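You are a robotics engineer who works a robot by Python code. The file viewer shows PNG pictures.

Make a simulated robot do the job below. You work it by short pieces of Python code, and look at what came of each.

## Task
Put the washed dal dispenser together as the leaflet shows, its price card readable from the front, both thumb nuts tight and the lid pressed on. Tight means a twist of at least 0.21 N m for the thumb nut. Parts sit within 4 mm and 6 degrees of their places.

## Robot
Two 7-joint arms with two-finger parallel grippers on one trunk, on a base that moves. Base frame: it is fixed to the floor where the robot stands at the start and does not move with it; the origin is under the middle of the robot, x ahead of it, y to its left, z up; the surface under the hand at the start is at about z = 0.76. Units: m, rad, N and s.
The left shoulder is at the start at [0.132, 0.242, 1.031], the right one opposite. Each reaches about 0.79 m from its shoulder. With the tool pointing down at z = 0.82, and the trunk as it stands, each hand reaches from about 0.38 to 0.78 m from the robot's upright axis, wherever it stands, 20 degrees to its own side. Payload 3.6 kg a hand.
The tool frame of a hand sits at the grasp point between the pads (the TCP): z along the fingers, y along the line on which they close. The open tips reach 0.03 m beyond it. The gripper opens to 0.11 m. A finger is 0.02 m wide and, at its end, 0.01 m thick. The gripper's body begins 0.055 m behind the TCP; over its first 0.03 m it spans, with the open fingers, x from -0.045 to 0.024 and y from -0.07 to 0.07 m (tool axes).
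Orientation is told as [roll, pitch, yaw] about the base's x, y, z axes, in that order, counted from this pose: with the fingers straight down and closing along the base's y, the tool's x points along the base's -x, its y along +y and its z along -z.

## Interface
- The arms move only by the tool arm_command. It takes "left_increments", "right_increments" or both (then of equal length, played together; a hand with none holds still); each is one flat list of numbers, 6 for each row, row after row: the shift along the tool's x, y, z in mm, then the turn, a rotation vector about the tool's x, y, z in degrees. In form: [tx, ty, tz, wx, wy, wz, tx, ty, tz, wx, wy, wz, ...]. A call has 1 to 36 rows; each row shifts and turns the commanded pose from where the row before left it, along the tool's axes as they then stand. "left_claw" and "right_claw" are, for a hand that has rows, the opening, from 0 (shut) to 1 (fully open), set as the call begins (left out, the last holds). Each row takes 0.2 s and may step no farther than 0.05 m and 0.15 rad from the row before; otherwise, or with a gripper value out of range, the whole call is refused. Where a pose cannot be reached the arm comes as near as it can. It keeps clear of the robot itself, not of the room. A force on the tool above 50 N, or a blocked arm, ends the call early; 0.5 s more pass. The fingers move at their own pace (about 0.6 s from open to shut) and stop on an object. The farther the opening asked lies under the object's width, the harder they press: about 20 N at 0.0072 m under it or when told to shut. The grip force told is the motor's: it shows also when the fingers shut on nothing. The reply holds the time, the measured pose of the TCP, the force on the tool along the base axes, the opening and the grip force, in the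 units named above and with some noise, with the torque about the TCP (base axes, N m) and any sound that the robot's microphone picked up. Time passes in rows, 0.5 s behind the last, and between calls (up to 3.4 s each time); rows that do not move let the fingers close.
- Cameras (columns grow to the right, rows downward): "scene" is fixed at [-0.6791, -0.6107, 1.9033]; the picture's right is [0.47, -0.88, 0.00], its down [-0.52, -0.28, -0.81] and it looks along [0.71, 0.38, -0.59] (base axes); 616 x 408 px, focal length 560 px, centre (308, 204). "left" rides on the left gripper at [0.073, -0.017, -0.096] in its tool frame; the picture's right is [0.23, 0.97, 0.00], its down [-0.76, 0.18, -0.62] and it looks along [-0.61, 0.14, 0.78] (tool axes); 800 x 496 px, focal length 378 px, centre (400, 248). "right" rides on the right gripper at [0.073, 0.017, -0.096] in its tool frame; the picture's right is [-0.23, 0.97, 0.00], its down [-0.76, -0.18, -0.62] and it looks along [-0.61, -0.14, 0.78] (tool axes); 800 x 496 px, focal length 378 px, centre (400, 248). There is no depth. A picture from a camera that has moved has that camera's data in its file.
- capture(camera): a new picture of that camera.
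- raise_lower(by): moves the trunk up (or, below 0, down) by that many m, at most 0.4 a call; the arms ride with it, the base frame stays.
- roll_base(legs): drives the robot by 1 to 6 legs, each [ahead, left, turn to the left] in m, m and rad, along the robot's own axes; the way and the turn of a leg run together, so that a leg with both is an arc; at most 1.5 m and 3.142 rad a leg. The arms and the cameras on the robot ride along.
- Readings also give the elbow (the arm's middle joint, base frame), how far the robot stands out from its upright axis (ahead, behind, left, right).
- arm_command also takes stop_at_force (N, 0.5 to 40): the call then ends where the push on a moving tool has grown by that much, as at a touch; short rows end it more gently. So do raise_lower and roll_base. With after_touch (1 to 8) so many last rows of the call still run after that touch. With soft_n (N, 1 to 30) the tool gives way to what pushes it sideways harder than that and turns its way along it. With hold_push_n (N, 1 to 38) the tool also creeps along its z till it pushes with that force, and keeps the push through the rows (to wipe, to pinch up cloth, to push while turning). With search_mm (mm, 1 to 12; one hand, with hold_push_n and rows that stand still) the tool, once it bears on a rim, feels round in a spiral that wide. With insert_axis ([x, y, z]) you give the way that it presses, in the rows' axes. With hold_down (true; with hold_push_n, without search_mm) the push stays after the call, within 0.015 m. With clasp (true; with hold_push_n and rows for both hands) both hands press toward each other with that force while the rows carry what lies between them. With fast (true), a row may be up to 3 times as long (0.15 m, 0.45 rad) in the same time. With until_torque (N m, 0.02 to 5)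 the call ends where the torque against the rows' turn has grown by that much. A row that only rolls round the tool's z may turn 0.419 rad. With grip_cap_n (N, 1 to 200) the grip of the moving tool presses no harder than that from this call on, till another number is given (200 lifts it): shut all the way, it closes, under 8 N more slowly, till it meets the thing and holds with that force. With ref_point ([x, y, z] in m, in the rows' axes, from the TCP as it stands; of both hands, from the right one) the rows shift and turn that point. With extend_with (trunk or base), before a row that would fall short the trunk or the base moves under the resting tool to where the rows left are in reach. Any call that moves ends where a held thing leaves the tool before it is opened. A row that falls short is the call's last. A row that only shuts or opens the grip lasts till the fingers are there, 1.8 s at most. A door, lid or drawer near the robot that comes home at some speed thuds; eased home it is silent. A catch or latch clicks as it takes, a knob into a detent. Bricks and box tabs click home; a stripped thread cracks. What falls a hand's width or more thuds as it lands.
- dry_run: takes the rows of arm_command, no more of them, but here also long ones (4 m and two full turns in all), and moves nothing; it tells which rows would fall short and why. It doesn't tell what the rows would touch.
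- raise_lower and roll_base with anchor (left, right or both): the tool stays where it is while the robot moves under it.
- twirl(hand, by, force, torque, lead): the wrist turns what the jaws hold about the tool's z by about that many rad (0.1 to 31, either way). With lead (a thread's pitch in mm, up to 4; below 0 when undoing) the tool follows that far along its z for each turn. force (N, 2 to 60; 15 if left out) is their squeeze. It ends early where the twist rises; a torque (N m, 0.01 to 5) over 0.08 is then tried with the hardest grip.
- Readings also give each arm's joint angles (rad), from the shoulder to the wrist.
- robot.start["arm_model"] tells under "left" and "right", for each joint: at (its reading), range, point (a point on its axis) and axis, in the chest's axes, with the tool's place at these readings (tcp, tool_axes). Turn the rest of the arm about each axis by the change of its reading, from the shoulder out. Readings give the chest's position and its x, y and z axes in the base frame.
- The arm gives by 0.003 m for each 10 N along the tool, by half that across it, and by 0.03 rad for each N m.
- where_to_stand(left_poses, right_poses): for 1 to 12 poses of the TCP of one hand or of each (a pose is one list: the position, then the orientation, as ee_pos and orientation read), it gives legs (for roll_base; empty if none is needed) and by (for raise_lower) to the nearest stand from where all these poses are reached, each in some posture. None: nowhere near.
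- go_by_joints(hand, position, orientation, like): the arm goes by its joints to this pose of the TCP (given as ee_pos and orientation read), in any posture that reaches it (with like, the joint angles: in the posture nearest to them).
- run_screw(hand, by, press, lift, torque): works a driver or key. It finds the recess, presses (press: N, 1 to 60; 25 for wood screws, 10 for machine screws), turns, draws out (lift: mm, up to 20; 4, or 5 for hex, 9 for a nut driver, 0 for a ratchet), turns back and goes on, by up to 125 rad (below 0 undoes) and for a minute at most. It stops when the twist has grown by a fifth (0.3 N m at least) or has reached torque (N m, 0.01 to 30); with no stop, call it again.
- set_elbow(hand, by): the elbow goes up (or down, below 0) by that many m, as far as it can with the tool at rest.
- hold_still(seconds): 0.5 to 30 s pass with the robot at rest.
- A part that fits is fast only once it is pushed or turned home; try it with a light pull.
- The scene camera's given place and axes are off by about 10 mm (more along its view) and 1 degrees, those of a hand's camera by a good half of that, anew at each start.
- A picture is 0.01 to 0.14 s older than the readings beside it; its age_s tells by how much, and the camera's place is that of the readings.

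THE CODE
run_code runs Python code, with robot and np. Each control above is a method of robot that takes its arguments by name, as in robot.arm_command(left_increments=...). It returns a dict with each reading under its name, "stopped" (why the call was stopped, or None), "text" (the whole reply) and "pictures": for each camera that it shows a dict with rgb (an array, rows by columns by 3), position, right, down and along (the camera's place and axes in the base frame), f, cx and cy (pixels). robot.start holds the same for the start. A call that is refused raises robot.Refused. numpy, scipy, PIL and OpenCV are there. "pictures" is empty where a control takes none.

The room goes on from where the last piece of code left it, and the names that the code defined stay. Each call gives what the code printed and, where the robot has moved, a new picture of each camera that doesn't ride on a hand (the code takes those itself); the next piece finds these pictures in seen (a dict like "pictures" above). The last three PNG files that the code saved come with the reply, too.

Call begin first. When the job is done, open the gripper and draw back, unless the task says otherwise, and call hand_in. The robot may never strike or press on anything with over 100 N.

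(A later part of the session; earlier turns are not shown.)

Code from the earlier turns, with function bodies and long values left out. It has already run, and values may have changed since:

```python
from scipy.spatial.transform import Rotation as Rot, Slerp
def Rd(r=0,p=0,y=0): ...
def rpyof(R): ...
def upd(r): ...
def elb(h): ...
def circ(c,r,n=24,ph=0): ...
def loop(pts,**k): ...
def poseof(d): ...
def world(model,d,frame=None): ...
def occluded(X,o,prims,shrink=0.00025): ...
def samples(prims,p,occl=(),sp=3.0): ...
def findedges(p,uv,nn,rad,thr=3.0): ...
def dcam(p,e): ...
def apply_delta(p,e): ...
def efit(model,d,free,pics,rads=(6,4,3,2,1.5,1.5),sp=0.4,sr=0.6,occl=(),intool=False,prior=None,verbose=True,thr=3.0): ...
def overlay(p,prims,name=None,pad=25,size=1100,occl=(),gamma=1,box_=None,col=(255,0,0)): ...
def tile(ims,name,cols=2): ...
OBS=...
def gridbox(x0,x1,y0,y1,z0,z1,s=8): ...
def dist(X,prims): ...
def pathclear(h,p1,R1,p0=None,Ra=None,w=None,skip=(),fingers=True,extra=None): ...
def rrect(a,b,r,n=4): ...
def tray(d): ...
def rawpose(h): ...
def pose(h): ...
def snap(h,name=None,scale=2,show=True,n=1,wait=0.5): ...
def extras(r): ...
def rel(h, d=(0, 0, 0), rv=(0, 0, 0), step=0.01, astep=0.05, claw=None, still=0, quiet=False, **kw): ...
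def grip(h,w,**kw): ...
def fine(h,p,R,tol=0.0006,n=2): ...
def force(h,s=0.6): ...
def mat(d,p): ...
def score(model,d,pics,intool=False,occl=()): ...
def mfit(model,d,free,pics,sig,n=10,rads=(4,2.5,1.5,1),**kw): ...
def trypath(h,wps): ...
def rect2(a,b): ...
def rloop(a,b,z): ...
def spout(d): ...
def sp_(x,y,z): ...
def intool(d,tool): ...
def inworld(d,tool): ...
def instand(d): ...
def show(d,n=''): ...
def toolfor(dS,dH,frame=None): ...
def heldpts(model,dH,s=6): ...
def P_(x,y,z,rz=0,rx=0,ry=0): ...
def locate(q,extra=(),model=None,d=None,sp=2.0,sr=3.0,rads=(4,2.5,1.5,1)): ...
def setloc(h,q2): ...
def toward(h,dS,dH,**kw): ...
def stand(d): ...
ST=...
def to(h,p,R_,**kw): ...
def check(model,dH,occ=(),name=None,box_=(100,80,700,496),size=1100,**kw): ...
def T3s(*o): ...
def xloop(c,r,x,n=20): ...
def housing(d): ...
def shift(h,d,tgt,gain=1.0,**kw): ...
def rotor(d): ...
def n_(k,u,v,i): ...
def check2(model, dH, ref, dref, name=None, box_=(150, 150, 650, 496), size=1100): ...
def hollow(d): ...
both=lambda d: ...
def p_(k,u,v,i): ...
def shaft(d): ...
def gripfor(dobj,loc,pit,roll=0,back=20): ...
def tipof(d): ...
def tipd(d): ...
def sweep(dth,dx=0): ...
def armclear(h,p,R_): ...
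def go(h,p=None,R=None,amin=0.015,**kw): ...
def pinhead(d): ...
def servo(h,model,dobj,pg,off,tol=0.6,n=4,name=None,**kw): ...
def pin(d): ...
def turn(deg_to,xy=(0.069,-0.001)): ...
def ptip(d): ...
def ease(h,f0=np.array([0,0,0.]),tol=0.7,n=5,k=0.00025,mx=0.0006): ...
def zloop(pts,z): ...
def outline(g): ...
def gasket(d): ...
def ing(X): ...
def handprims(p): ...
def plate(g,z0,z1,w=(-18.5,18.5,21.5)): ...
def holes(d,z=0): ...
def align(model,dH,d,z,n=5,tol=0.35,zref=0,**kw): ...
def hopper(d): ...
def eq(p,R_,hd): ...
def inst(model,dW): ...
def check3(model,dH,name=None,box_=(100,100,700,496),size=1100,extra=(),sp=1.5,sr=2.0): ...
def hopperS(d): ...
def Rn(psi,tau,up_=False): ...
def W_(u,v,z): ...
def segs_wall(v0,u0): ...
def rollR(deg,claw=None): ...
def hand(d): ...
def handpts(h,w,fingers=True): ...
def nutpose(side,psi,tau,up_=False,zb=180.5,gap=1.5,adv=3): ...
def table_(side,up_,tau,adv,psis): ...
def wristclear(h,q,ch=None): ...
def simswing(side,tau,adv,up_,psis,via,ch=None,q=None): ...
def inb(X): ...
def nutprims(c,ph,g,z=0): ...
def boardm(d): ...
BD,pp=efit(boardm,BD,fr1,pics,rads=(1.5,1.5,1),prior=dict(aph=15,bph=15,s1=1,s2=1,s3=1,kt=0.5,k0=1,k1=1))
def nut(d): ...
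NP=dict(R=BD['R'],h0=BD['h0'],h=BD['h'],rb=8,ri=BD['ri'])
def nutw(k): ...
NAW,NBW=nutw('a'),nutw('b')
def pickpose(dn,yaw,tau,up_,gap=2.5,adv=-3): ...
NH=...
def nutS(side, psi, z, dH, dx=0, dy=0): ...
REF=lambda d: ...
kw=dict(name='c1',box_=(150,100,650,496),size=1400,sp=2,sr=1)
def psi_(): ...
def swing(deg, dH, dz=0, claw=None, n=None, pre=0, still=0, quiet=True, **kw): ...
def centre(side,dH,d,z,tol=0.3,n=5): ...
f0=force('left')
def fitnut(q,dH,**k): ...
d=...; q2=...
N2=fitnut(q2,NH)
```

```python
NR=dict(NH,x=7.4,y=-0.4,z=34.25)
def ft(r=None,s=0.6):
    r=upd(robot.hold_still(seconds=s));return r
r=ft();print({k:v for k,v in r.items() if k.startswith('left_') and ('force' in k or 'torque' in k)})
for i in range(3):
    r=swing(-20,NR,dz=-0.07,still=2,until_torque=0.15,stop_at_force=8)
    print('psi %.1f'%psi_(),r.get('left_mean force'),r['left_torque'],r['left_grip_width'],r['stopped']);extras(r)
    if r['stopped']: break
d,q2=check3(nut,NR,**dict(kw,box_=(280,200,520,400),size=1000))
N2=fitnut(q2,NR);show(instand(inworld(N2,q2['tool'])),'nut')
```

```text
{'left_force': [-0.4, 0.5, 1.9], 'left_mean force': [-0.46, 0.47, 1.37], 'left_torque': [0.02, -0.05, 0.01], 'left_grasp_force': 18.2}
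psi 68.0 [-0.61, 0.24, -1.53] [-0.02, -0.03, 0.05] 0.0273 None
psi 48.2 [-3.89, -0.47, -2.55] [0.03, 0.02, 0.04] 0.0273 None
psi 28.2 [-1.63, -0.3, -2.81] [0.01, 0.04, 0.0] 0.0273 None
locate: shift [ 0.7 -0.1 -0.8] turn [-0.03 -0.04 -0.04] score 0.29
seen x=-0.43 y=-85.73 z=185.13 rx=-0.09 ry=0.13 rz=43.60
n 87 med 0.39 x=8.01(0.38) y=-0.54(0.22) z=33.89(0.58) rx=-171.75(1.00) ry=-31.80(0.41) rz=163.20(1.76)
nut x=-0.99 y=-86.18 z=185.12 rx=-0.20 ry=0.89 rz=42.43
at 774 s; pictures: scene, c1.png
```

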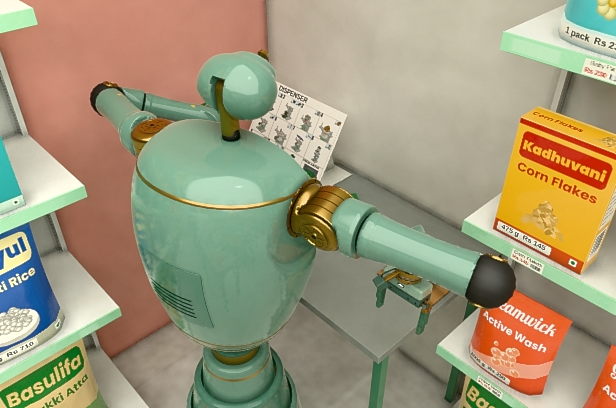

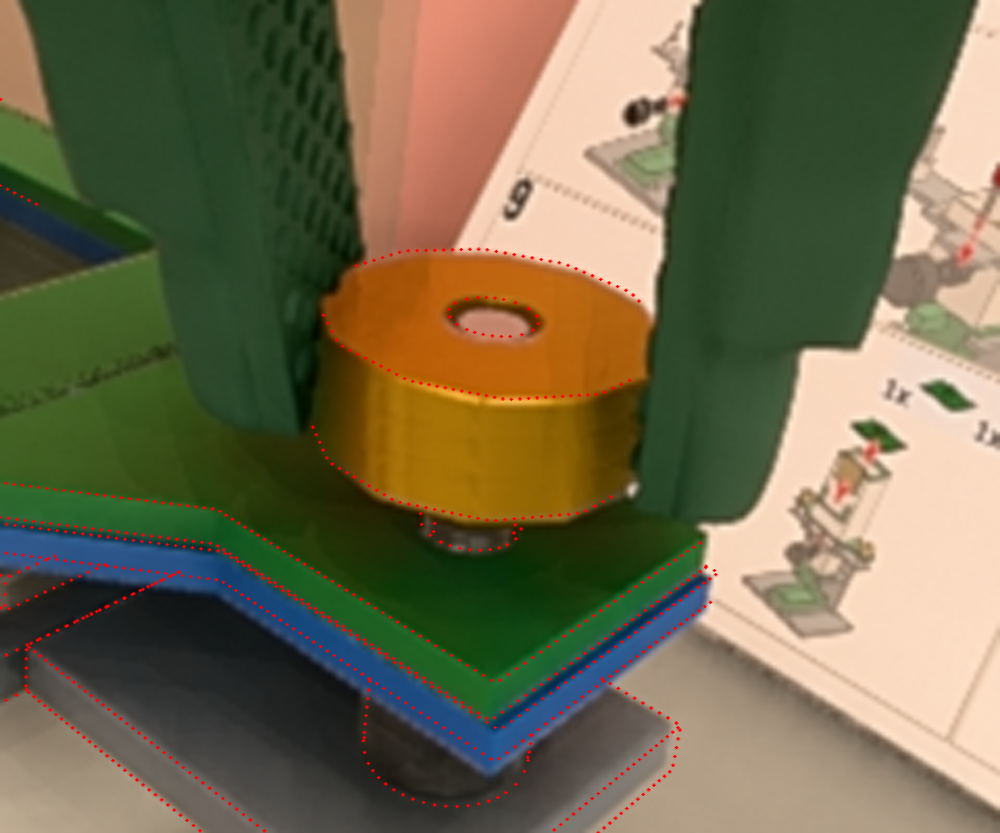

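```python
NS={-1:dict(NP,**P_(0,-86.2,185.3,43)),1:None}
def nutlook(side,name=None,size=900):
    q=snap('left',n=2,wait=0.5);dn=inworld(NS[side],poseof(ST))
    q2=locate(q,world(nut,dn)+OBS['spout'],model=REF,d=ST,sp=2,sr=1) if name else efit(REF,ST,[],[q],rads=(4,2.5,1.5,1),sp=2,sr=1,occl=world(nut,dn)+OBS['spout'],verbose=False)[1][0]
    setloc('left',q2);best=None
    for drz in (0,10,-10):
        d1,_=efit(nut,dict(dn,rz=dn['rz']+drz),['x','y','z','rz'],[q2],sp=0.01,sr=0.01,rads=(3,2,1.5,1),prior=dict(x=0.4,y=0.4,z=2,rz=8),verbose=False)
        s=score(nut,d1,[q2])
        if best is None or s>best[0]: best=(s,d1)
    ds=instand(best[1]);NS[side].update(z=ds['z'],rz=ds['rz'])
    hd=instand(inworld(NR,q2['tool']));sh=(q2['tool'][0]-q['tool'][0])*1000
    print('  nut x=%.1f y=%.1f z=%.2f rz=%.0f (s %.2f)| hand ref x=%.1f y=%.1f z=%.1f rx=%.1f ry=%.1f rz=%.0f | psi %.1f shift %s turn %.2f'%(ds['x'],ds['y'],ds['z'],ds['rz'],best[0],hd['x'],hd['y'],hd['z'],hd['rx'],hd['ry'],hd['rz'],psi_(),sh.round(1),np.degrees(Rot.from_matrix(q2['tool'][1]@q['tool'][1].T).as_rotvec())[2]))
    if name: overlay(q2,world(REF,ST)+world(nut,best[1]),name,size=size,box_=(280,200,520,400))
    return ds,hd,q2
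r=swing(0,NR,claw=0.039,n=1,still=1)
ds,hd,q2=nutlook(-1,'c0')
r=swing(60,NR,stop_at_force=3,still=1);print(r['stopped'],r['left_joint angles'])
ds,hd,q2=nutlook(-1,'c1')
```

```text
locate: shift [ 0.9  0.9 -0.5] turn [-0.06 -0.01 -0.01] score 0.29
  nut x=-0.2 y=-85.8 z=184.80 rz=37 (s 0.64)| hand ref x=0.5 y=-85.5 z=185.6 rx=-0.1 ry=0.2 rz=44 | psi 28.3 shift [ 0.9  0.9 -0.5] turn -0.01
None [1.808, 0.955, -2.101, 1.791, 1.716, -1.841, 2.916]
locate: shift [0.  0.2 0.9] turn [-0.07  0.05 -0.04] score 0.36
  nut x=-0.1 y=-86.2 z=185.34 rz=35 (s 0.53)| hand ref x=-0.0 y=-86.7 z=186.4 rx=0.0 ry=0.3 rz=103 | psi 87.8 shift [0.  0.2 0.9] turn -0.04
at 778 s; pictures: scene, c0.png, c1.png
```

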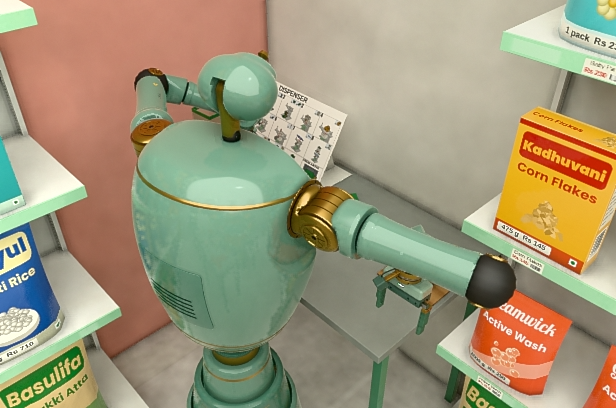

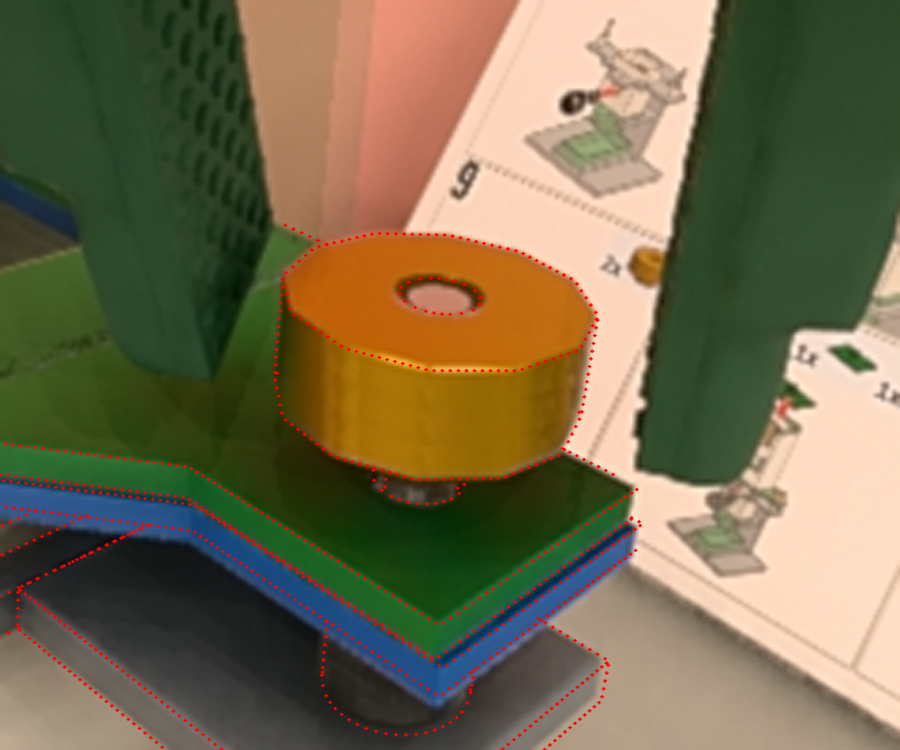

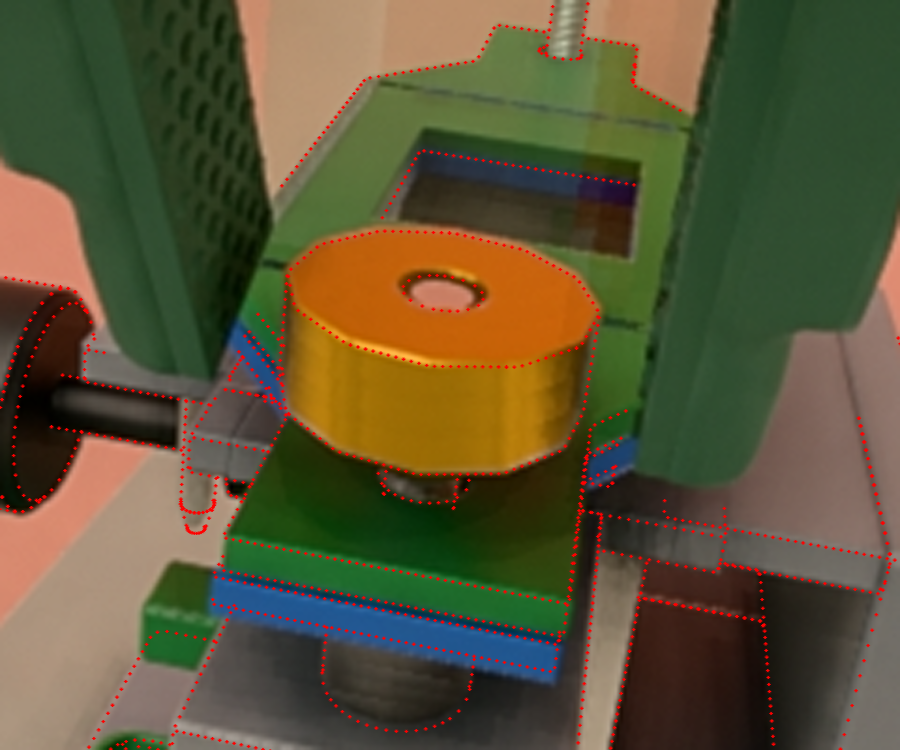

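```python
def stroke(side,ds,hd,tgt,dz=-0.6,tq=0.12,ang=60,w=0.021,name=None,back=True):
    zt=max(ds['z']+0.3,181.2);e=np.array([tgt[0]-hd['x'],tgt[1]-hd['y'],zt-hd['z']]);e[np.abs(e)<0.4]=0
    assert np.abs(e).max()<3.5,e
    if e.any(): rel('left',poseof(ST)[1]@(e*[0.7,0.7,0.8])/1000,still=1,quiet=True,stop_at_force=3)
    r=swing(0,NR,claw=w,n=1,still=2);p0=psi_()
    print('grip w %.4f gf %.1f F'%(r['left_grip_width'],r['left_grasp_force']),r.get('left_mean force'),r['left_torque'])
    assert 0.0255<r['left_grip_width']<0.031
    r=swing(-ang,NR,dz=dz,still=2,until_torque=tq,stop_at_force=10,n=int(np.ceil(ang/5)));p1=psi_();st=r['stopped']
    print('turned %.1f F'%(p0-p1),r.get('left_mean force',r['left_force']),'T',r['left_torque'],'w',r['left_grip_width'],st);extras(r) if 'sound' in r['text'] or 'heard' in r['text'] else None
    if st or not back: return None,None,st
    swing(0,NR,claw=0.039,n=1,still=1)
    r=swing(ang,NR,stop_at_force=3,still=1);assert not r['stopped'],r['stopped']
    ds,hd,q2=nutlook(side,name)
    return ds,hd,None
for i in range(2):
    ds,hd,st=stroke(-1,ds,hd,(0.1,-87.0),name='c1')
    if st: break
```

```text
grip w 0.0288 gf 19.9 F [-0.6, -0.21, 0.35] [0.05, 0.01, -0.05]
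turned 60.0 F [-2.91, 1.61, 0.03] T [0.01, 0.05, 0.01] w 0.0287 None
locate: shift [ 0.1 -0.5  1.3] turn [-0.07  0.06 -0.08] score 0.34
  nut x=0.0 y=-86.3 z=185.79 rz=37 (s 0.53)| hand ref x=-0.2 y=-86.7 z=185.8 rx=0.2 ry=-0.0 rz=103 | psi 88.0 shift [ 0.1 -0.5  1.3] turn -0.08
grip w 0.0292 gf 17.0 F [-0.75, -0.42, -0.06] [-0.03, 0.06, 0.01]
turned 60.3 F [-2.09, 0.84, -0.24] T [0.02, 0.04, 0.01] w 0.0292 None
locate: shift [-0.3 -0.2  1. ] turn [-0.07  0.05 -0.1 ] score 0.36
  nut x=-0.1 y=-86.3 z=185.60 rz=38 (s 0.55)| hand ref x=0.4 y=-86.7 z=185.7 rx=0.2 ry=0.1 rz=104 | psi 88.3 shift [-0.3 -0.2  1. ] turn -0.10
at 794 s; pictures: scene, c1.png
```

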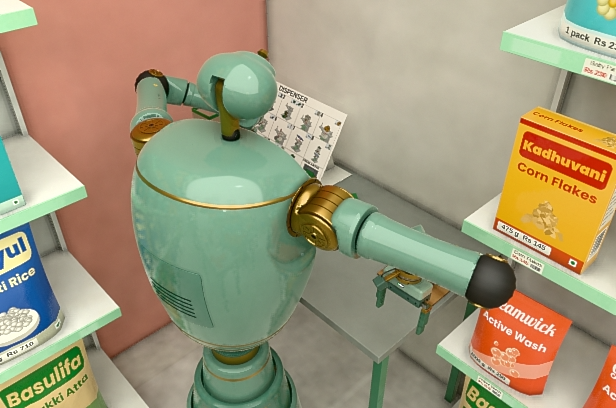

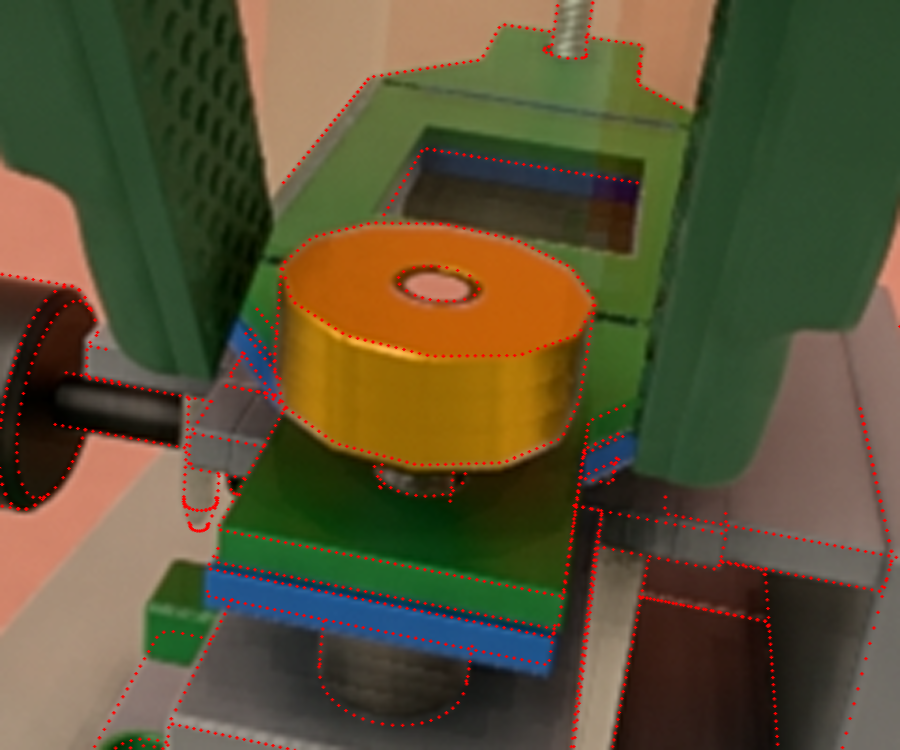

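```python
NSTK=3;ims=[]
for i in range(6):
    ds,hd,st=stroke(-1,ds,hd,(0.1,-87.0),dz=-0.2,name='c1' if i==5 else None);NSTK+=1
    if st: break
```

```text
grip w 0.0274 gf 18.1 F [-1.37, 0.2, 0.25] [-0.02, 0.01, 0.0]
turned 60.1 F [-2.68, 0.33, 0.51] T [0.02, -0.02, 0.08] w 0.0274 None
  nut x=-0.1 y=-86.3 z=185.46 rz=35 (s 0.54)| hand ref x=0.4 y=-87.2 z=186.3 rx=0.2 ry=0.0 rz=103 | psi 88.0 shift [-0.2 -0.8  0.7] turn -0.05
grip w 0.0288 gf 20.1 F [-0.89, 0.25, 0.29] [-0.03, 0.0, -0.02]
turned 59.9 F [-2.17, 2.7, 0.12] T [0.02, 0.0, 0.07] w 0.0287 None
  nut x=-0.1 y=-86.4 z=184.68 rz=37 (s 0.56)| hand ref x=-0.7 y=-86.7 z=185.5 rx=0.3 ry=-0.2 rz=104 | psi 88.3 shift [0.  0.1 0.7] turn -0.06
grip w 0.0289 gf 16.2 F [-0.23, 0.23, 0.64] [0.02, -0.01, -0.02]
turned 60.1 F [-2.12, 0.02, -0.41] T [0.01, 0.05, -0.01] w 0.0289 None
  nut x=0.0 y=-86.4 z=184.96 rz=32 (s 0.52)| hand ref x=0.2 y=-87.0 z=185.7 rx=0.1 ry=0.0 rz=103 | psi 88.0 shift [-0.3  0.4  0.6] turn -0.04
grip w 0.0272 gf 18.0 F [-0.99, 0.45, 0.39] [0.01, 0.0, 0.02]
turned 59.7 F [-2.95, 1.8, -0.54] T [0.02, -0.02, 0.05] w 0.0272 None
  nut x=-0.1 y=-86.3 z=184.72 rz=35 (s 0.56)| hand ref x=0.3 y=-87.3 z=185.3 rx=0.2 ry=0.0 rz=104 | psi 88.3 shift [ 0.8  0.1 -0.2] turn -0.06
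grip w 0.0289 gf 19.9 F [-1.54, 0.35, 0.17] [-0.01, -0.01, -0.04]
turned 60.1 F [-5.1, 0.41, 0.0] T [-0.08, 0.13, 0.03] w 0.0289 None
  nut x=0.0 y=-86.3 z=184.56 rz=37 (s 0.54)| hand ref x=0.1 y=-87.0 z=184.8 rx=0.4 ry=-0.2 rz=104 | psi 88.2 shift [ 0.1 -0.6  1.4] turn -0.06
grip w 0.0292 gf 16.6 F [-1.08, 0.27, -0.09] [0.0, 0.04, 0.02]
turned 59.9 F [-1.23, -0.48, 0.0] T [0.01, 0.03, -0.05] w 0.0291 None
locate: shift [-0.6 -1.1  0.4] turn [-0.11  0.08 -0.05] score 0.36
  nut x=0.1 y=-86.2 z=184.29 rz=37 (s 0.54)| hand ref x=1.2 y=-87.5 z=185.3 rx=0.4 ry=-0.0 rz=104 | psi 88.2 shift [-0.6 -1.1  0.4] turn -0.05
at 842 s; pictures: scene, c1.png
```

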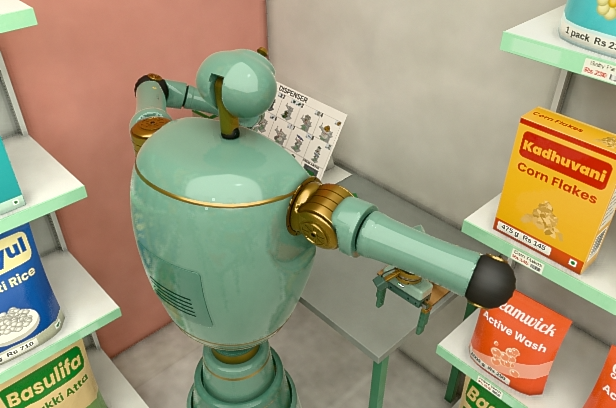

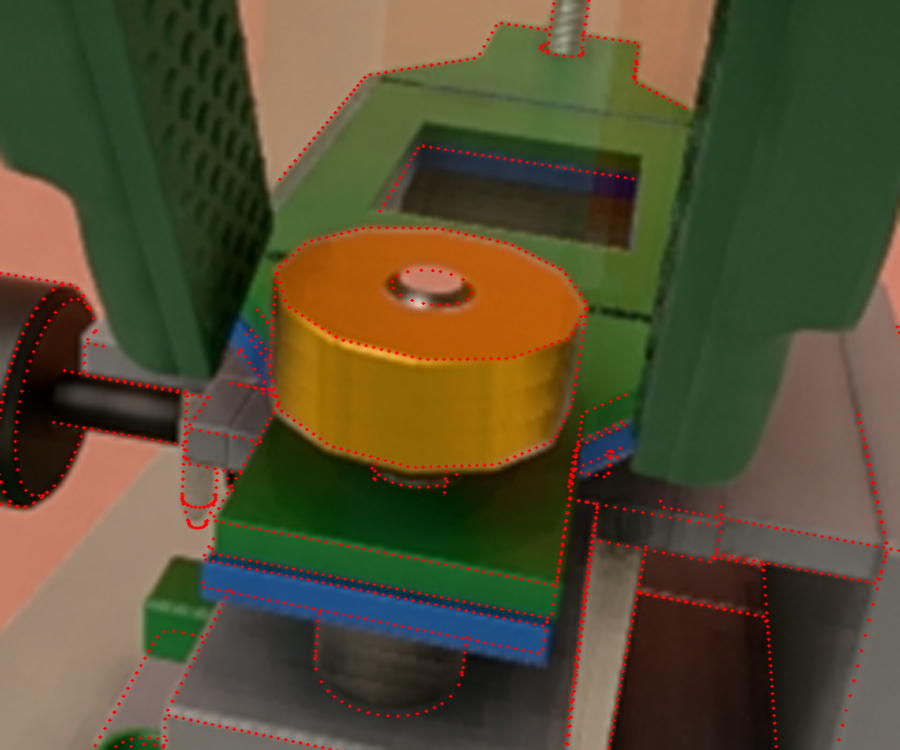

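```python
for i in range(14):
    ds_,hd_,st=stroke(-1,ds,hd,(0.1,-87.0),dz=-0.2,name='c1' if i==13 else None);NSTK+=1
    if st: break
    ds,hd=ds_,hd_
print(NSTK)
```

```text
grip w 0.0272 gf 17.2 F [0.12, 0.09, 0.95] [0.03, 0.02, 0.02]
turned 60.1 F [-3.08, -0.49, 0.34] T [-0.01, 0.03, 0.01] w 0.0272 None
  nut x=0.1 y=-86.3 z=184.10 rz=38 (s 0.50)| hand ref x=-0.4 y=-85.8 z=184.6 rx=0.4 ry=-0.1 rz=104 | psi 88.3 shift [ 1.2 -0.5  1.1] turn -0.04
grip w 0.0289 gf 19.6 F [0.49, 0.28, 0.13] [-0.01, -0.03, -0.03]
turned 59.6 F [-6.15, 0.84, 0.86] T [-0.02, 0.19, 0.03] w 0.0274 None
  nut x=0.1 y=-86.4 z=183.94 rz=49 (s 0.50)| hand ref x=0.3 y=-87.2 z=184.8 rx=0.4 ry=-0.2 rz=104 | psi 88.4 shift [ 0.3 -0.   0.6] turn -0.03
grip w 0.0292 gf 19.7 F [-1.35, -0.67, 0.44] [0.01, 0.05, 0.01]
turned 60.1 F [-3.05, 2.01, -0.21] T [-0.01, 0.02, 0.06] w 0.0289 None
  nut x=-0.2 y=-86.4 z=183.20 rz=52 (s 0.53)| hand ref x=-0.3 y=-87.3 z=184.3 rx=0.3 ry=-0.0 rz=104 | psi 88.5 shift [ 0.6 -0.4  0.6] turn -0.05
grip w 0.0292 gf 16.5 F [-0.56, -0.34, 0.09] [-0.02, 0.03, 0.01]
turned 60.1 F [-2.75, 2.38, 0.11] T [-0.04, 0.04, 0.05] w 0.0289 None
  nut x=-0.2 y=-86.4 z=182.97 rz=50 (s 0.53)| hand ref x=0.6 y=-86.9 z=183.7 rx=0.7 ry=-0.2 rz=104 | psi 88.2 shift [ 0.4 -0.9 -0.2] turn -0.06
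grip w 0.0275 gf 18.0 F [-0.96, 0.26, 0.31] [-0.03, 0.15, -0.02]
turned 59.8 F [-3.25, 1.49, 0.06] T [0.02, 0.03, 0.09] w 0.0274 None
  nut x=-0.1 y=-86.4 z=182.79 rz=49 (s 0.57)| hand ref x=-0.2 y=-86.7 z=183.4 rx=0.3 ry=-0.2 rz=104 | psi 88.3 shift [ 0.6 -0.4  0.7] turn -0.02
grip w 0.0289 gf 19.6 F [-0.49, 0.16, 0.69] [-0.02, -0.02, 0.01]
turned 59.8 F [-1.73, 0.78, 0.36] T [-0.01, -0.04, -0.02] w 0.0289 None
  nut x=-0.0 y=-86.4 z=182.59 rz=52 (s 0.54)| hand ref x=0.5 y=-88.1 z=183.5 rx=0.5 ry=-0.3 rz=104 | psi 88.3 shift [ 0.7 -0.2  1. ] turn -0.03
grip w 0.0291 gf 16.7 F [-0.66, -0.15, 0.26] [0.0, 0.06, -0.01]
turned 60.1 F [1.78, 0.25, 0.23] T [-0.03, 0.02, -0.01] w 0.029 None
  nut x=-0.1 y=-86.4 z=182.91 rz=49 (s 0.53)| hand ref x=-0.7 y=-86.6 z=182.6 rx=0.2 ry=-0.2 rz=104 | psi 88.3 shift [-0.1 -0.1  1. ] turn 0.01
grip w 0.0277 gf 18.0 F [-0.52, -0.14, 0.47] [0.0, 0.02, 0.04]
turned 60.0 F [-1.58, -0.81, -0.32] T [0.03, 0.01, -0.05] w 0.0276 None
  nut x=-0.1 y=-86.3 z=182.69 rz=51 (s 0.53)| hand ref x=-0.4 y=-86.1 z=183.6 rx=0.6 ry=-0.5 rz=104 | psi 88.3 shift [ 0.5 -0.9  0.6] turn -0.04
grip w 0.0291 gf 19.9 F [-1.08, 0.46, 0.42] [-0.1, -0.02, -0.02]
turned 59.9 F [-4.91, 1.78, -0.32] T [-0.03, 0.03, 0.03] w 0.029 None
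  nut x=-0.0 y=-86.3 z=182.46 rz=51 (s 0.52)| hand ref x=0.1 y=-87.0 z=182.7 rx=0.5 ry=-0.3 rz=104 | psi 88.3 shift [ 0.4 -0.3  0.9] turn -0.03
grip w 0.0295 gf 17.0 F [-1.26, 0.17, 0.12] [0.02, 0.05, 0.0]
turned 59.9 F [-3.47, 1.89, 0.01] T [-0.02, 0.0, 0.04] w 0.0295 None
  nut x=0.0 y=-86.3 z=182.26 rz=51 (s 0.51)| hand ref x=1.2 y=-86.6 z=183.4 rx=0.7 ry=-0.3 rz=104 | psi 88.5 shift [ 0.3 -0.7  0.6] turn -0.01
grip w 0.0275 gf 19.8 F [-1.09, 0.81, 0.83] [0.0, -0.01, -0.01]
turned 60.0 F [0.16, 3.16, 0.82] T [0.04, -0.11, 0.05] w 0.0274 None
  nut x=-0.1 y=-86.3 z=181.43 rz=52 (s 0.53)| hand ref x=-0.3 y=-87.7 z=182.1 rx=0.7 ry=-0.3 rz=104 | psi 88.3 shift [ 0.5 -1.   0.1] turn -0.04
grip w 0.0291 gf 19.3 F [-0.37, 0.11, 0.45] [-0.02, -0.03, 0.03]
turned 60.1 F [-3.22, -0.47, -0.15] T [-0.03, 0.05, 0.01] w 0.0288 None
  nut x=-0.2 y=-86.4 z=181.22 rz=53 (s 0.54)| hand ref x=-0.4 y=-87.2 z=182.0 rx=0.8 ry=-0.3 rz=104 | psi 88.5 shift [ 0.3 -0.6  0.3] turn -0.00
grip w 0.0291 gf 16.6 F [-1.04, 0.11, -0.01] [0.03, -0.01, 0.03]
turned 60.0 F [-3.85, 1.66, -0.03] T [0.02, 0.08, 0.04] w 0.0291 None
  nut x=-0.3 y=-86.4 z=181.05 rz=53 (s 0.52)| hand ref x=-0.4 y=-86.4 z=181.9 rx=0.6 ry=-0.3 rz=104 | psi 88.4 shift [ 1.1 -0.8  1.1] turn 0.00
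grip w 0.0273 gf 19.3 F [-2.09, 0.51, 0.18] [-0.01, 0.01, 0.0]
turned 60.2 F [-2.82, 2.6, 0.2] T [-0.01, -0.02, 0.04] w 0.0272 None
locate: shift [1.5 0.  0.9] turn [-0.02  0.08 -0.03] score 0.35
  nut x=-0.3 y=-86.4 z=180.86 rz=54 (s 0.51)| hand ref x=0.2 y=-87.8 z=182.2 rx=0.7 ry=-0.3 rz=104 | psi 88.6 shift [1.5 0.  0.9] turn -0.03
23
at 957 s; pictures: scene, c1.png
```

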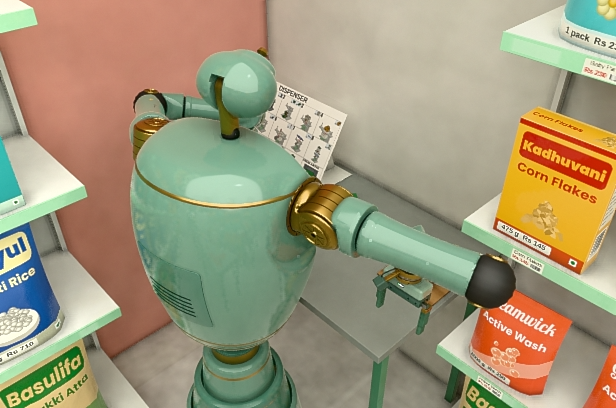

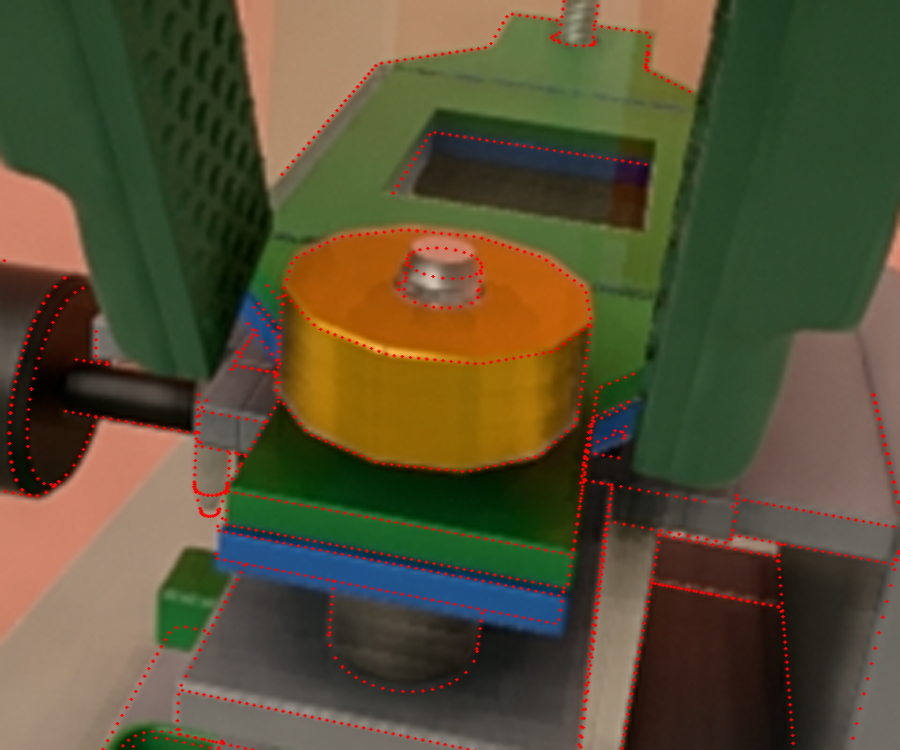

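```python
for i in range(7):
    ds_,hd_,st=stroke(-1,ds,hd,(0.1,-87.0),dz=-0.2,name='c1');NSTK+=1
    if st: break
    ds,hd=ds_,hd_
print(NSTK)
def meanT(n=8):
    T=[];F=[]
    for i in range(n):
        r=upd(robot.hold_still(seconds=0.5));T.append(r['left_torque']);F.append(r['left_mean force'])
    T=np.mean(T,0);F=np.mean(F,0);p,R_=pose('left');t,Rh=poseof(NR);c=p+R_@(t+Rh[:,2]*0.01)
    Tn=T+np.cross(p-c,F);print('F',F.round(2),'T tcp',T.round(3),'T about nut',Tn.round(3));return Tn[2]
meanT(4)
```

```text
grip w 0.0291 gf 19.7 F [-1.43, 0.58, 0.19] [0.03, 0.01, 0.04]
turned 59.6 F [-2.44, -1.03, 0.53] T [-0.01, 0.03, 0.03] w 0.0286 None
locate: shift [ 0.7 -0.3  1.2] turn [-0.02  0.1   0.01] score 0.37
  nut x=-0.2 y=-86.4 z=180.64 rz=55 (s 0.52)| hand ref x=0.8 y=-86.0 z=181.1 rx=0.8 ry=-0.5 rz=104 | psi 88.6 shift [ 0.7 -0.3  1.2] turn 0.01
grip w 0.0292 gf 17.0 F [-1.85, 0.1, -0.05] [0.0, 0.02, 0.05]
turned 46.1 F [-1.0, 1.9, 2.1] T [0.05, 0.03, -0.04] w 0.0291 stopped in row 10 (left hand): the torque grew by the amount asked; the commanded pose is now the measured one
25
F [-0.42  0.44  1.22] T tcp [-0.005 -0.01  -0.058] T about nut [-0.022 -0.007 -0.064]
at 972 s; pictures: scene, c1.png
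```

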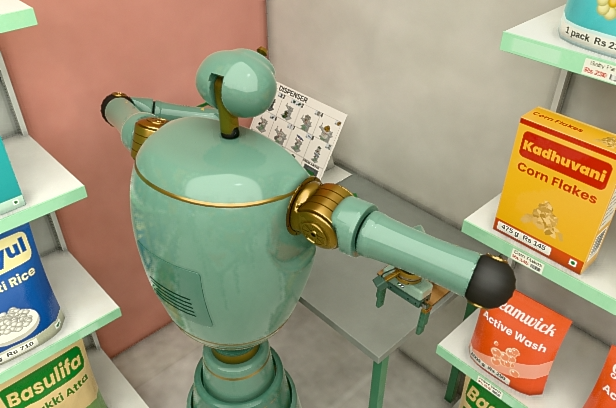

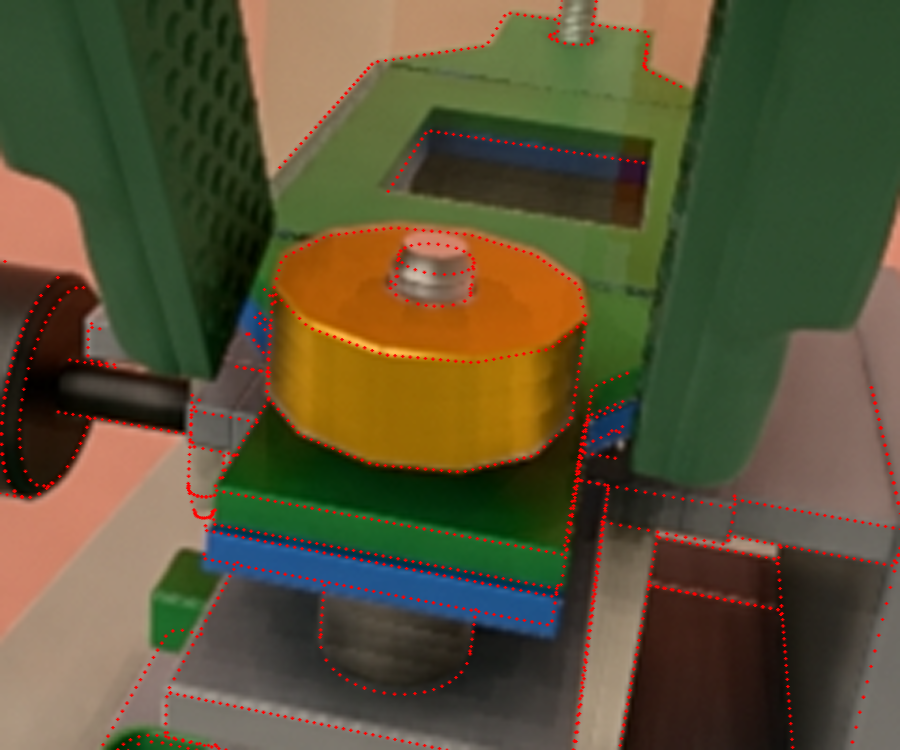

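```python
def probe(step,n,lim,pmin,k=3):
    for i in range(n):
        if psi_()+step<pmin: print('end of swing');return None
        r=swing(step,NR,n=2,still=1,stop_at_force=10);print('psi %.1f w %.4f'%(psi_(),r['left_grip_width']),r['stopped'] or '',end=' ');extras(r)
        t=meanT(k)
        if t>lim or r['stopped']: return t
t=probe(-2,7,0.13,27)
```

```text
psi 41.1 w 0.0291  F [-1.78  2.39  1.76] T tcp [-0.01  -0.013  0.1  ] T about nut [-0.075 -0.036  0.065]
psi 39.4 w 0.0291  F [-1.19 -0.09 -0.15] T tcp [-0.01   0.03   0.097] T about nut [-0.007  0.001  0.091]
psi 37.2 w 0.0293  F [-4.49 -1.28 -0.19] T tcp [-0.08   0.06   0.093] T about nut [-0.05  -0.045  0.086]
psi 35.3 w 0.0293  F [-3.19  1.16  0.02] T tcp [-0.023  0.053  0.097] T about nut [-0.05 -0.02  0.07]
psi 33.1 w 0.0293  F [-1.6   0.19  0.25] T tcp [-0.003  0.003  0.1  ] T about nut [-0.009 -0.031  0.092]
psi 31.4 w 0.0293  F [-2.21  2.07  0.97] T tcp [-0.013  0.     0.113] T about nut [-0.064 -0.04   0.082]
psi 29.2 w 0.0293  F [-1.11  0.66  1.  ] T tcp [-0.013 -0.02   0.09 ] T about nut [-0.032 -0.034  0.079]
at 989 s; pictures: scene
```

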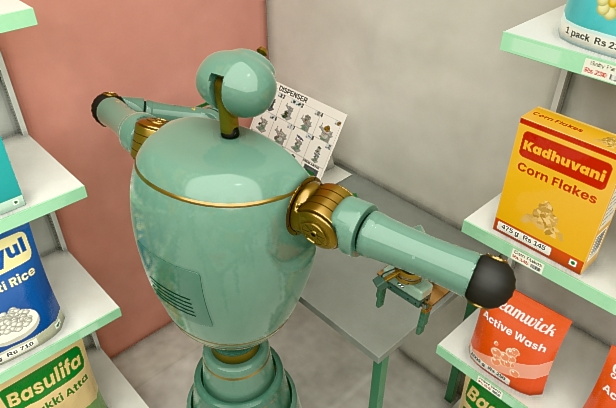

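```python
r=swing(0,NR,claw=0.039,n=1,still=1)
ds,hd,q2=nutlook(-1,'c0')
r=swing(88-psi_(),NR,stop_at_force=3,still=1);print(r['stopped'],r['left_joint angles'])
ds,hd,q2=nutlook(-1,'c1')
meanT(4)
```

```text
locate: shift [ 0.1  0.9 -0.6] turn [-0.02  0.   -0.06] score 0.29
  nut x=-0.3 y=-85.8 z=179.91 rz=56 (s 0.59)| hand ref x=0.6 y=-85.3 z=179.1 rx=0.7 ry=0.1 rz=44 | psi 29.0 shift [ 0.1  0.9 -0.6] turn -0.06
None [1.344, 0.99, -1.534, 1.754, 1.655, -2.145, 2.946]
locate: shift [ 0.5 -0.6  1.2] turn [-0.05  0.12 -0.03] score 0.36
  nut x=-0.3 y=-86.4 z=180.54 rz=57 (s 0.54)| hand ref x=-0.2 y=-86.9 z=180.1 rx=0.5 ry=-0.4 rz=103 | psi 87.9 shift [ 0.5 -0.6  1.2] turn -0.03
F [-0.05  0.12 -0.07] T tcp [-0.002  0.008 -0.005] T about nut [-0.004  0.006 -0.006]
at 995 s; pictures: scene, c0.png, c1.png
```

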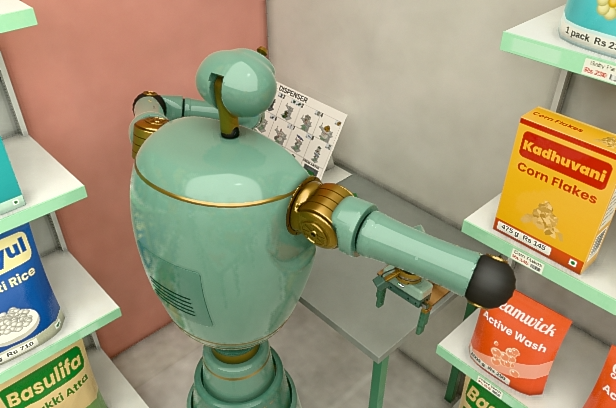

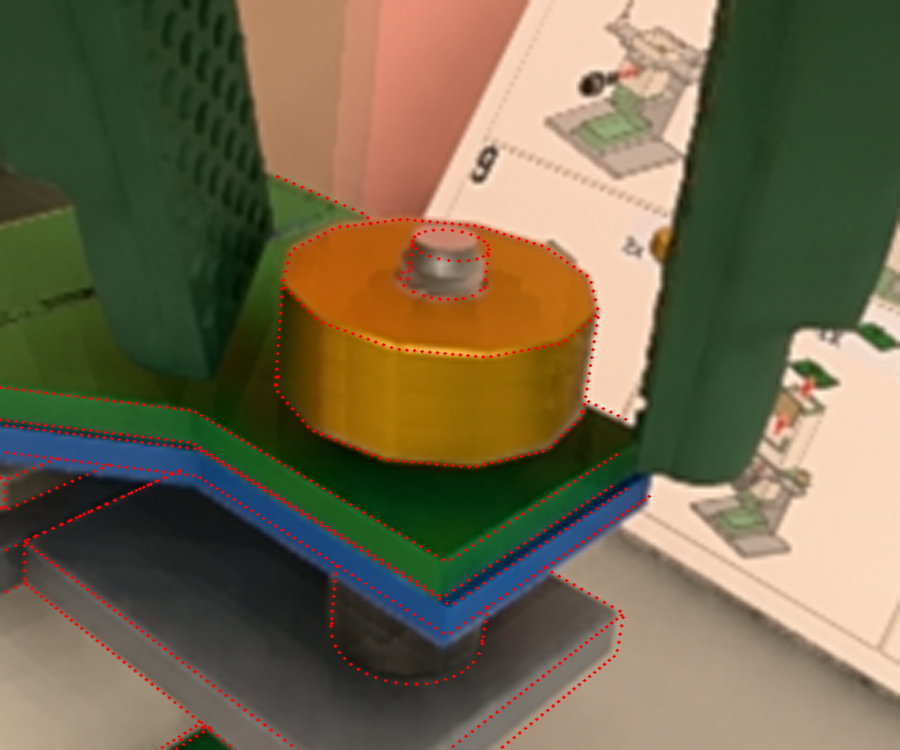

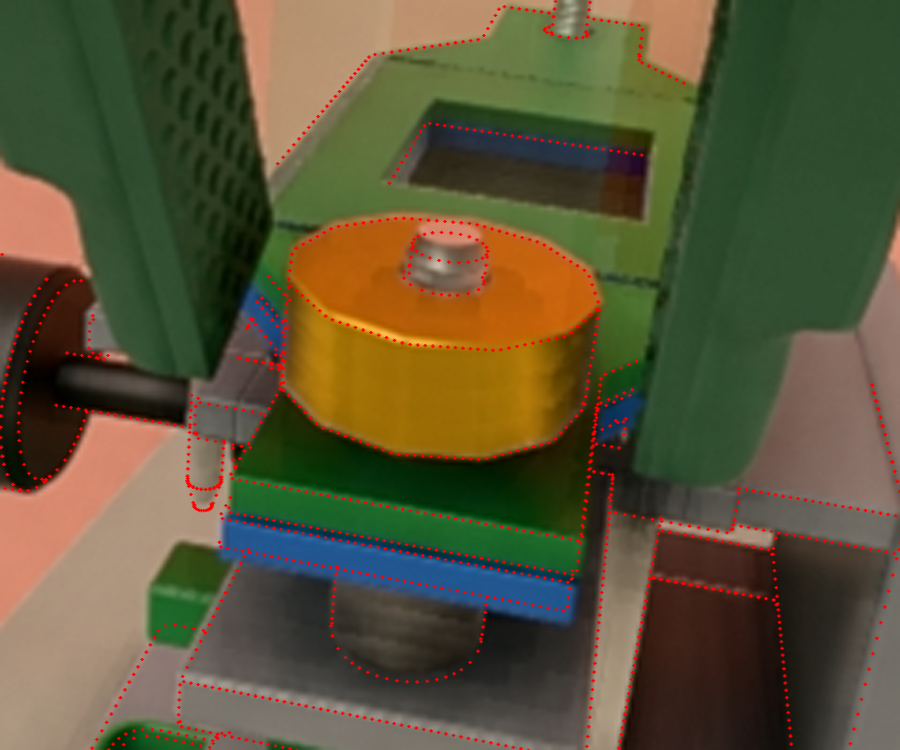

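```python
NRr=dict(NR)
OBS['nutR']=world(nut,inworld(NS[-1],poseof(ST)))
r=swing(-30,NR,stop_at_force=3,claw=0.046,pre=1);assert not r['stopped']
a,b=pose('left')
r=rel('left',-b[:,2]*0.02+[0,0,0.012],step=0.005,stop_at_force=3);assert not r['stopped']
a,b=pose('left')
go('left',a+[-0.01,-0.05,0.02],b,quiet=True)
go('left',(0.57,0.20,1.03),Rd(0,-15,-15),quiet=True)
turn(-48)
for yw in (-39.6,-69.6,-99.6,-129.6):
    p,R_=pickpose(NBW,yw,10,False,adv=-10,gap=3)
    m=pathclear('left',p,R_,p+[0,0,0.05],R_,w=0.045,skip=('nutB',));print(yw,p.round(3),sorted([(v[0],k) for k,v in m.items()])[:4],round(armclear('left',p,R_),3))
    trypath('left',[(p+[0,0.05,0.07],R_),(p,R_)])
```

```text
left t 998.3 pos [0.5774, 0.3381, 1.0005] rpy [  1.4 -32.4  43.1] F [-0.4, -1.0, -0.1] T [0.03, 0.0, -0.01] w 0.0463 gf 0.1 stopped: None
{'left': (np.float64(0.221), np.float64(0.229), np.float64(0.099)), 'right': (np.float64(0.152), np.float64(0.117), np.float64(0.097))}
[0.0712, -0.0007, -0.834] None [ 0.5816 -0.1719  1.0304] (array([0.5915, 0.1544, 1.203 ]), np.float64(0.35805839689447927)) (array([-0.2927, -0.4263,  1.2414]), np.float64(0.6729816669143259))
-39.6 [ 0.516 -0.384  0.802] [(3.0, 'board'), (11.2, 'table'), (17.2, 'card'), (40.6, 'tube')] 0.043
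[ 0.516 -0.334  0.872] ok True min clear 0.344 margin 0.54 elbow [ 0.52  -0.031  1.118] [ 1.19  0.32 -1.44  1.25  1.46 -1.58  1.58]
[ 0.516 -0.384  0.802] ok True min clear 0.340 margin 0.38 elbow [ 0.439 -0.101  1.101] [ 1.14 -0.02 -1.42  0.58  1.36 -1.29  1.2 ]
-69.6 [ 0.519 -0.383  0.802] [(0.0, 'board'), (3.9, 'card'), (11.2, 'table'), (40.6, 'tube')] 0.058
[ 0.519 -0.333  0.872] ok True min clear 0.346 margin 0.54 elbow [ 0.526 -0.018  1.114] [ 1.17  0.36 -1.4   1.27  1.48 -1.51  0.97]
[ 0.519 -0.383  0.802] ok True min clear 0.354 margin 0.44 elbow [ 0.452 -0.089  1.097] [ 1.12  0.04 -1.38  0.64  1.4  -1.26  0.61]
-99.6 [ 0.521 -0.383  0.802] [(0.1, 'board'), (1.3, 'card'), (11.2, 'table'), (30.3, 'tube')] 0.065
[ 0.521 -0.333  0.872] ok True min clear 0.348 margin 0.55 elbow [ 0.526 -0.015  1.113] [ 1.16  0.37 -1.35  1.22  1.57 -1.49  0.35]
[ 0.521 -0.383  0.802] ok True min clear 0.348 margin 0.41 elbow [ 0.447 -0.094  1.1  ] [ 1.12  0.01 -1.32  0.53  1.5  -1.25 -0.05]
-129.6 [ 0.524 -0.384  0.802] [(3.0, 'board'), (7.0, 'card'), (11.2, 'table'), (31.6, 'tube')] 0.066
[ 0.524 -0.334  0.872] ok True min clear 0.349 margin 0.54 elbow [ 0.52  -0.025  1.113] [ 1.16  0.34 -1.31  1.11  1.67 -1.54 -0.26]
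[ 0.524 -0.384  0.802] ok False min clear 0.326 margin 0.04 elbow [ 0.428 -0.114  1.11 ] [ 1.18 -0.18 -1.15  0.08  1.55 -1.26 -0.88]
at 1005 s; pictures: scene
```

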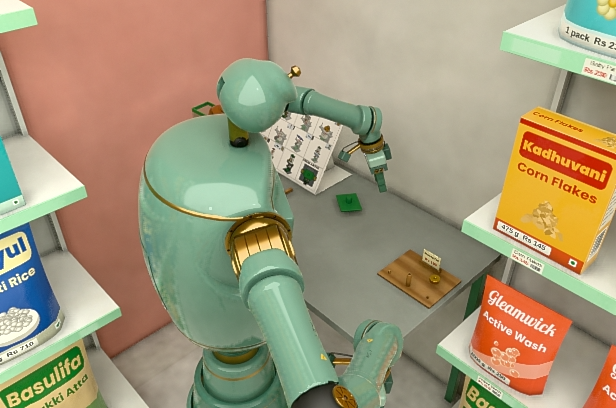

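```python
boardB=lambda d:(lambda o:o[:5]+o[8:])(boardm(d))
pg,Rg=pickpose(NBW,-39.6,10,False,adv=-10.5,gap=3)
go('left',pg+[0,0.07,0.10],Rg,quiet=True,claw=0.42)
go('left',pg+[0,0,0.06],Rg,quiet=True)
q2,e=servo('left',boardB,BD,pg,np.array([0,0,0.06]),tol=1.0,sp=3)
go('left',pg+[0,0,0.02],Rg,step=0.01,quiet=True,minc=4,stop_at_force=3)
q2,e=servo('left',boardB,BD,pg,np.array([0,0,0.02]),tol=0.6)
overlay(q2,world(boardB,BD),'n1',box_=(200,130,600,450),size=1100);print(np.degrees(rpyof(q2['tool'][1])),elb('left'))
```

```text
locate: shift [-0.7  0.2  0.2] turn [ 0.05 -0.02 -0.03] score 0.50
  err [ 1.68 -0.04  1.2 ]
locate: shift [-0.9  1.1 -0. ] turn [ 0.06 -0.01 -0.02] score 0.51
  err [ 0.16 -0.27 -0.51]
locate: shift [-1.9  1.7  0.2] turn [ 0.08 -0.04 -0.04] score 0.44
  err [-0.85  0.03 -0.55]
locate: shift [-1.3  0.7 -0.3] turn [ 0.07 -0.04 -0.03] score 0.45
  err [0.43 0.17 0.25]
[ -0.1523 -10.1369 -39.7403] (array([ 0.4579, -0.0891,  1.1048]), np.float64(0.3547893338318958))
at 1014 s; pictures: scene, n1.png
```

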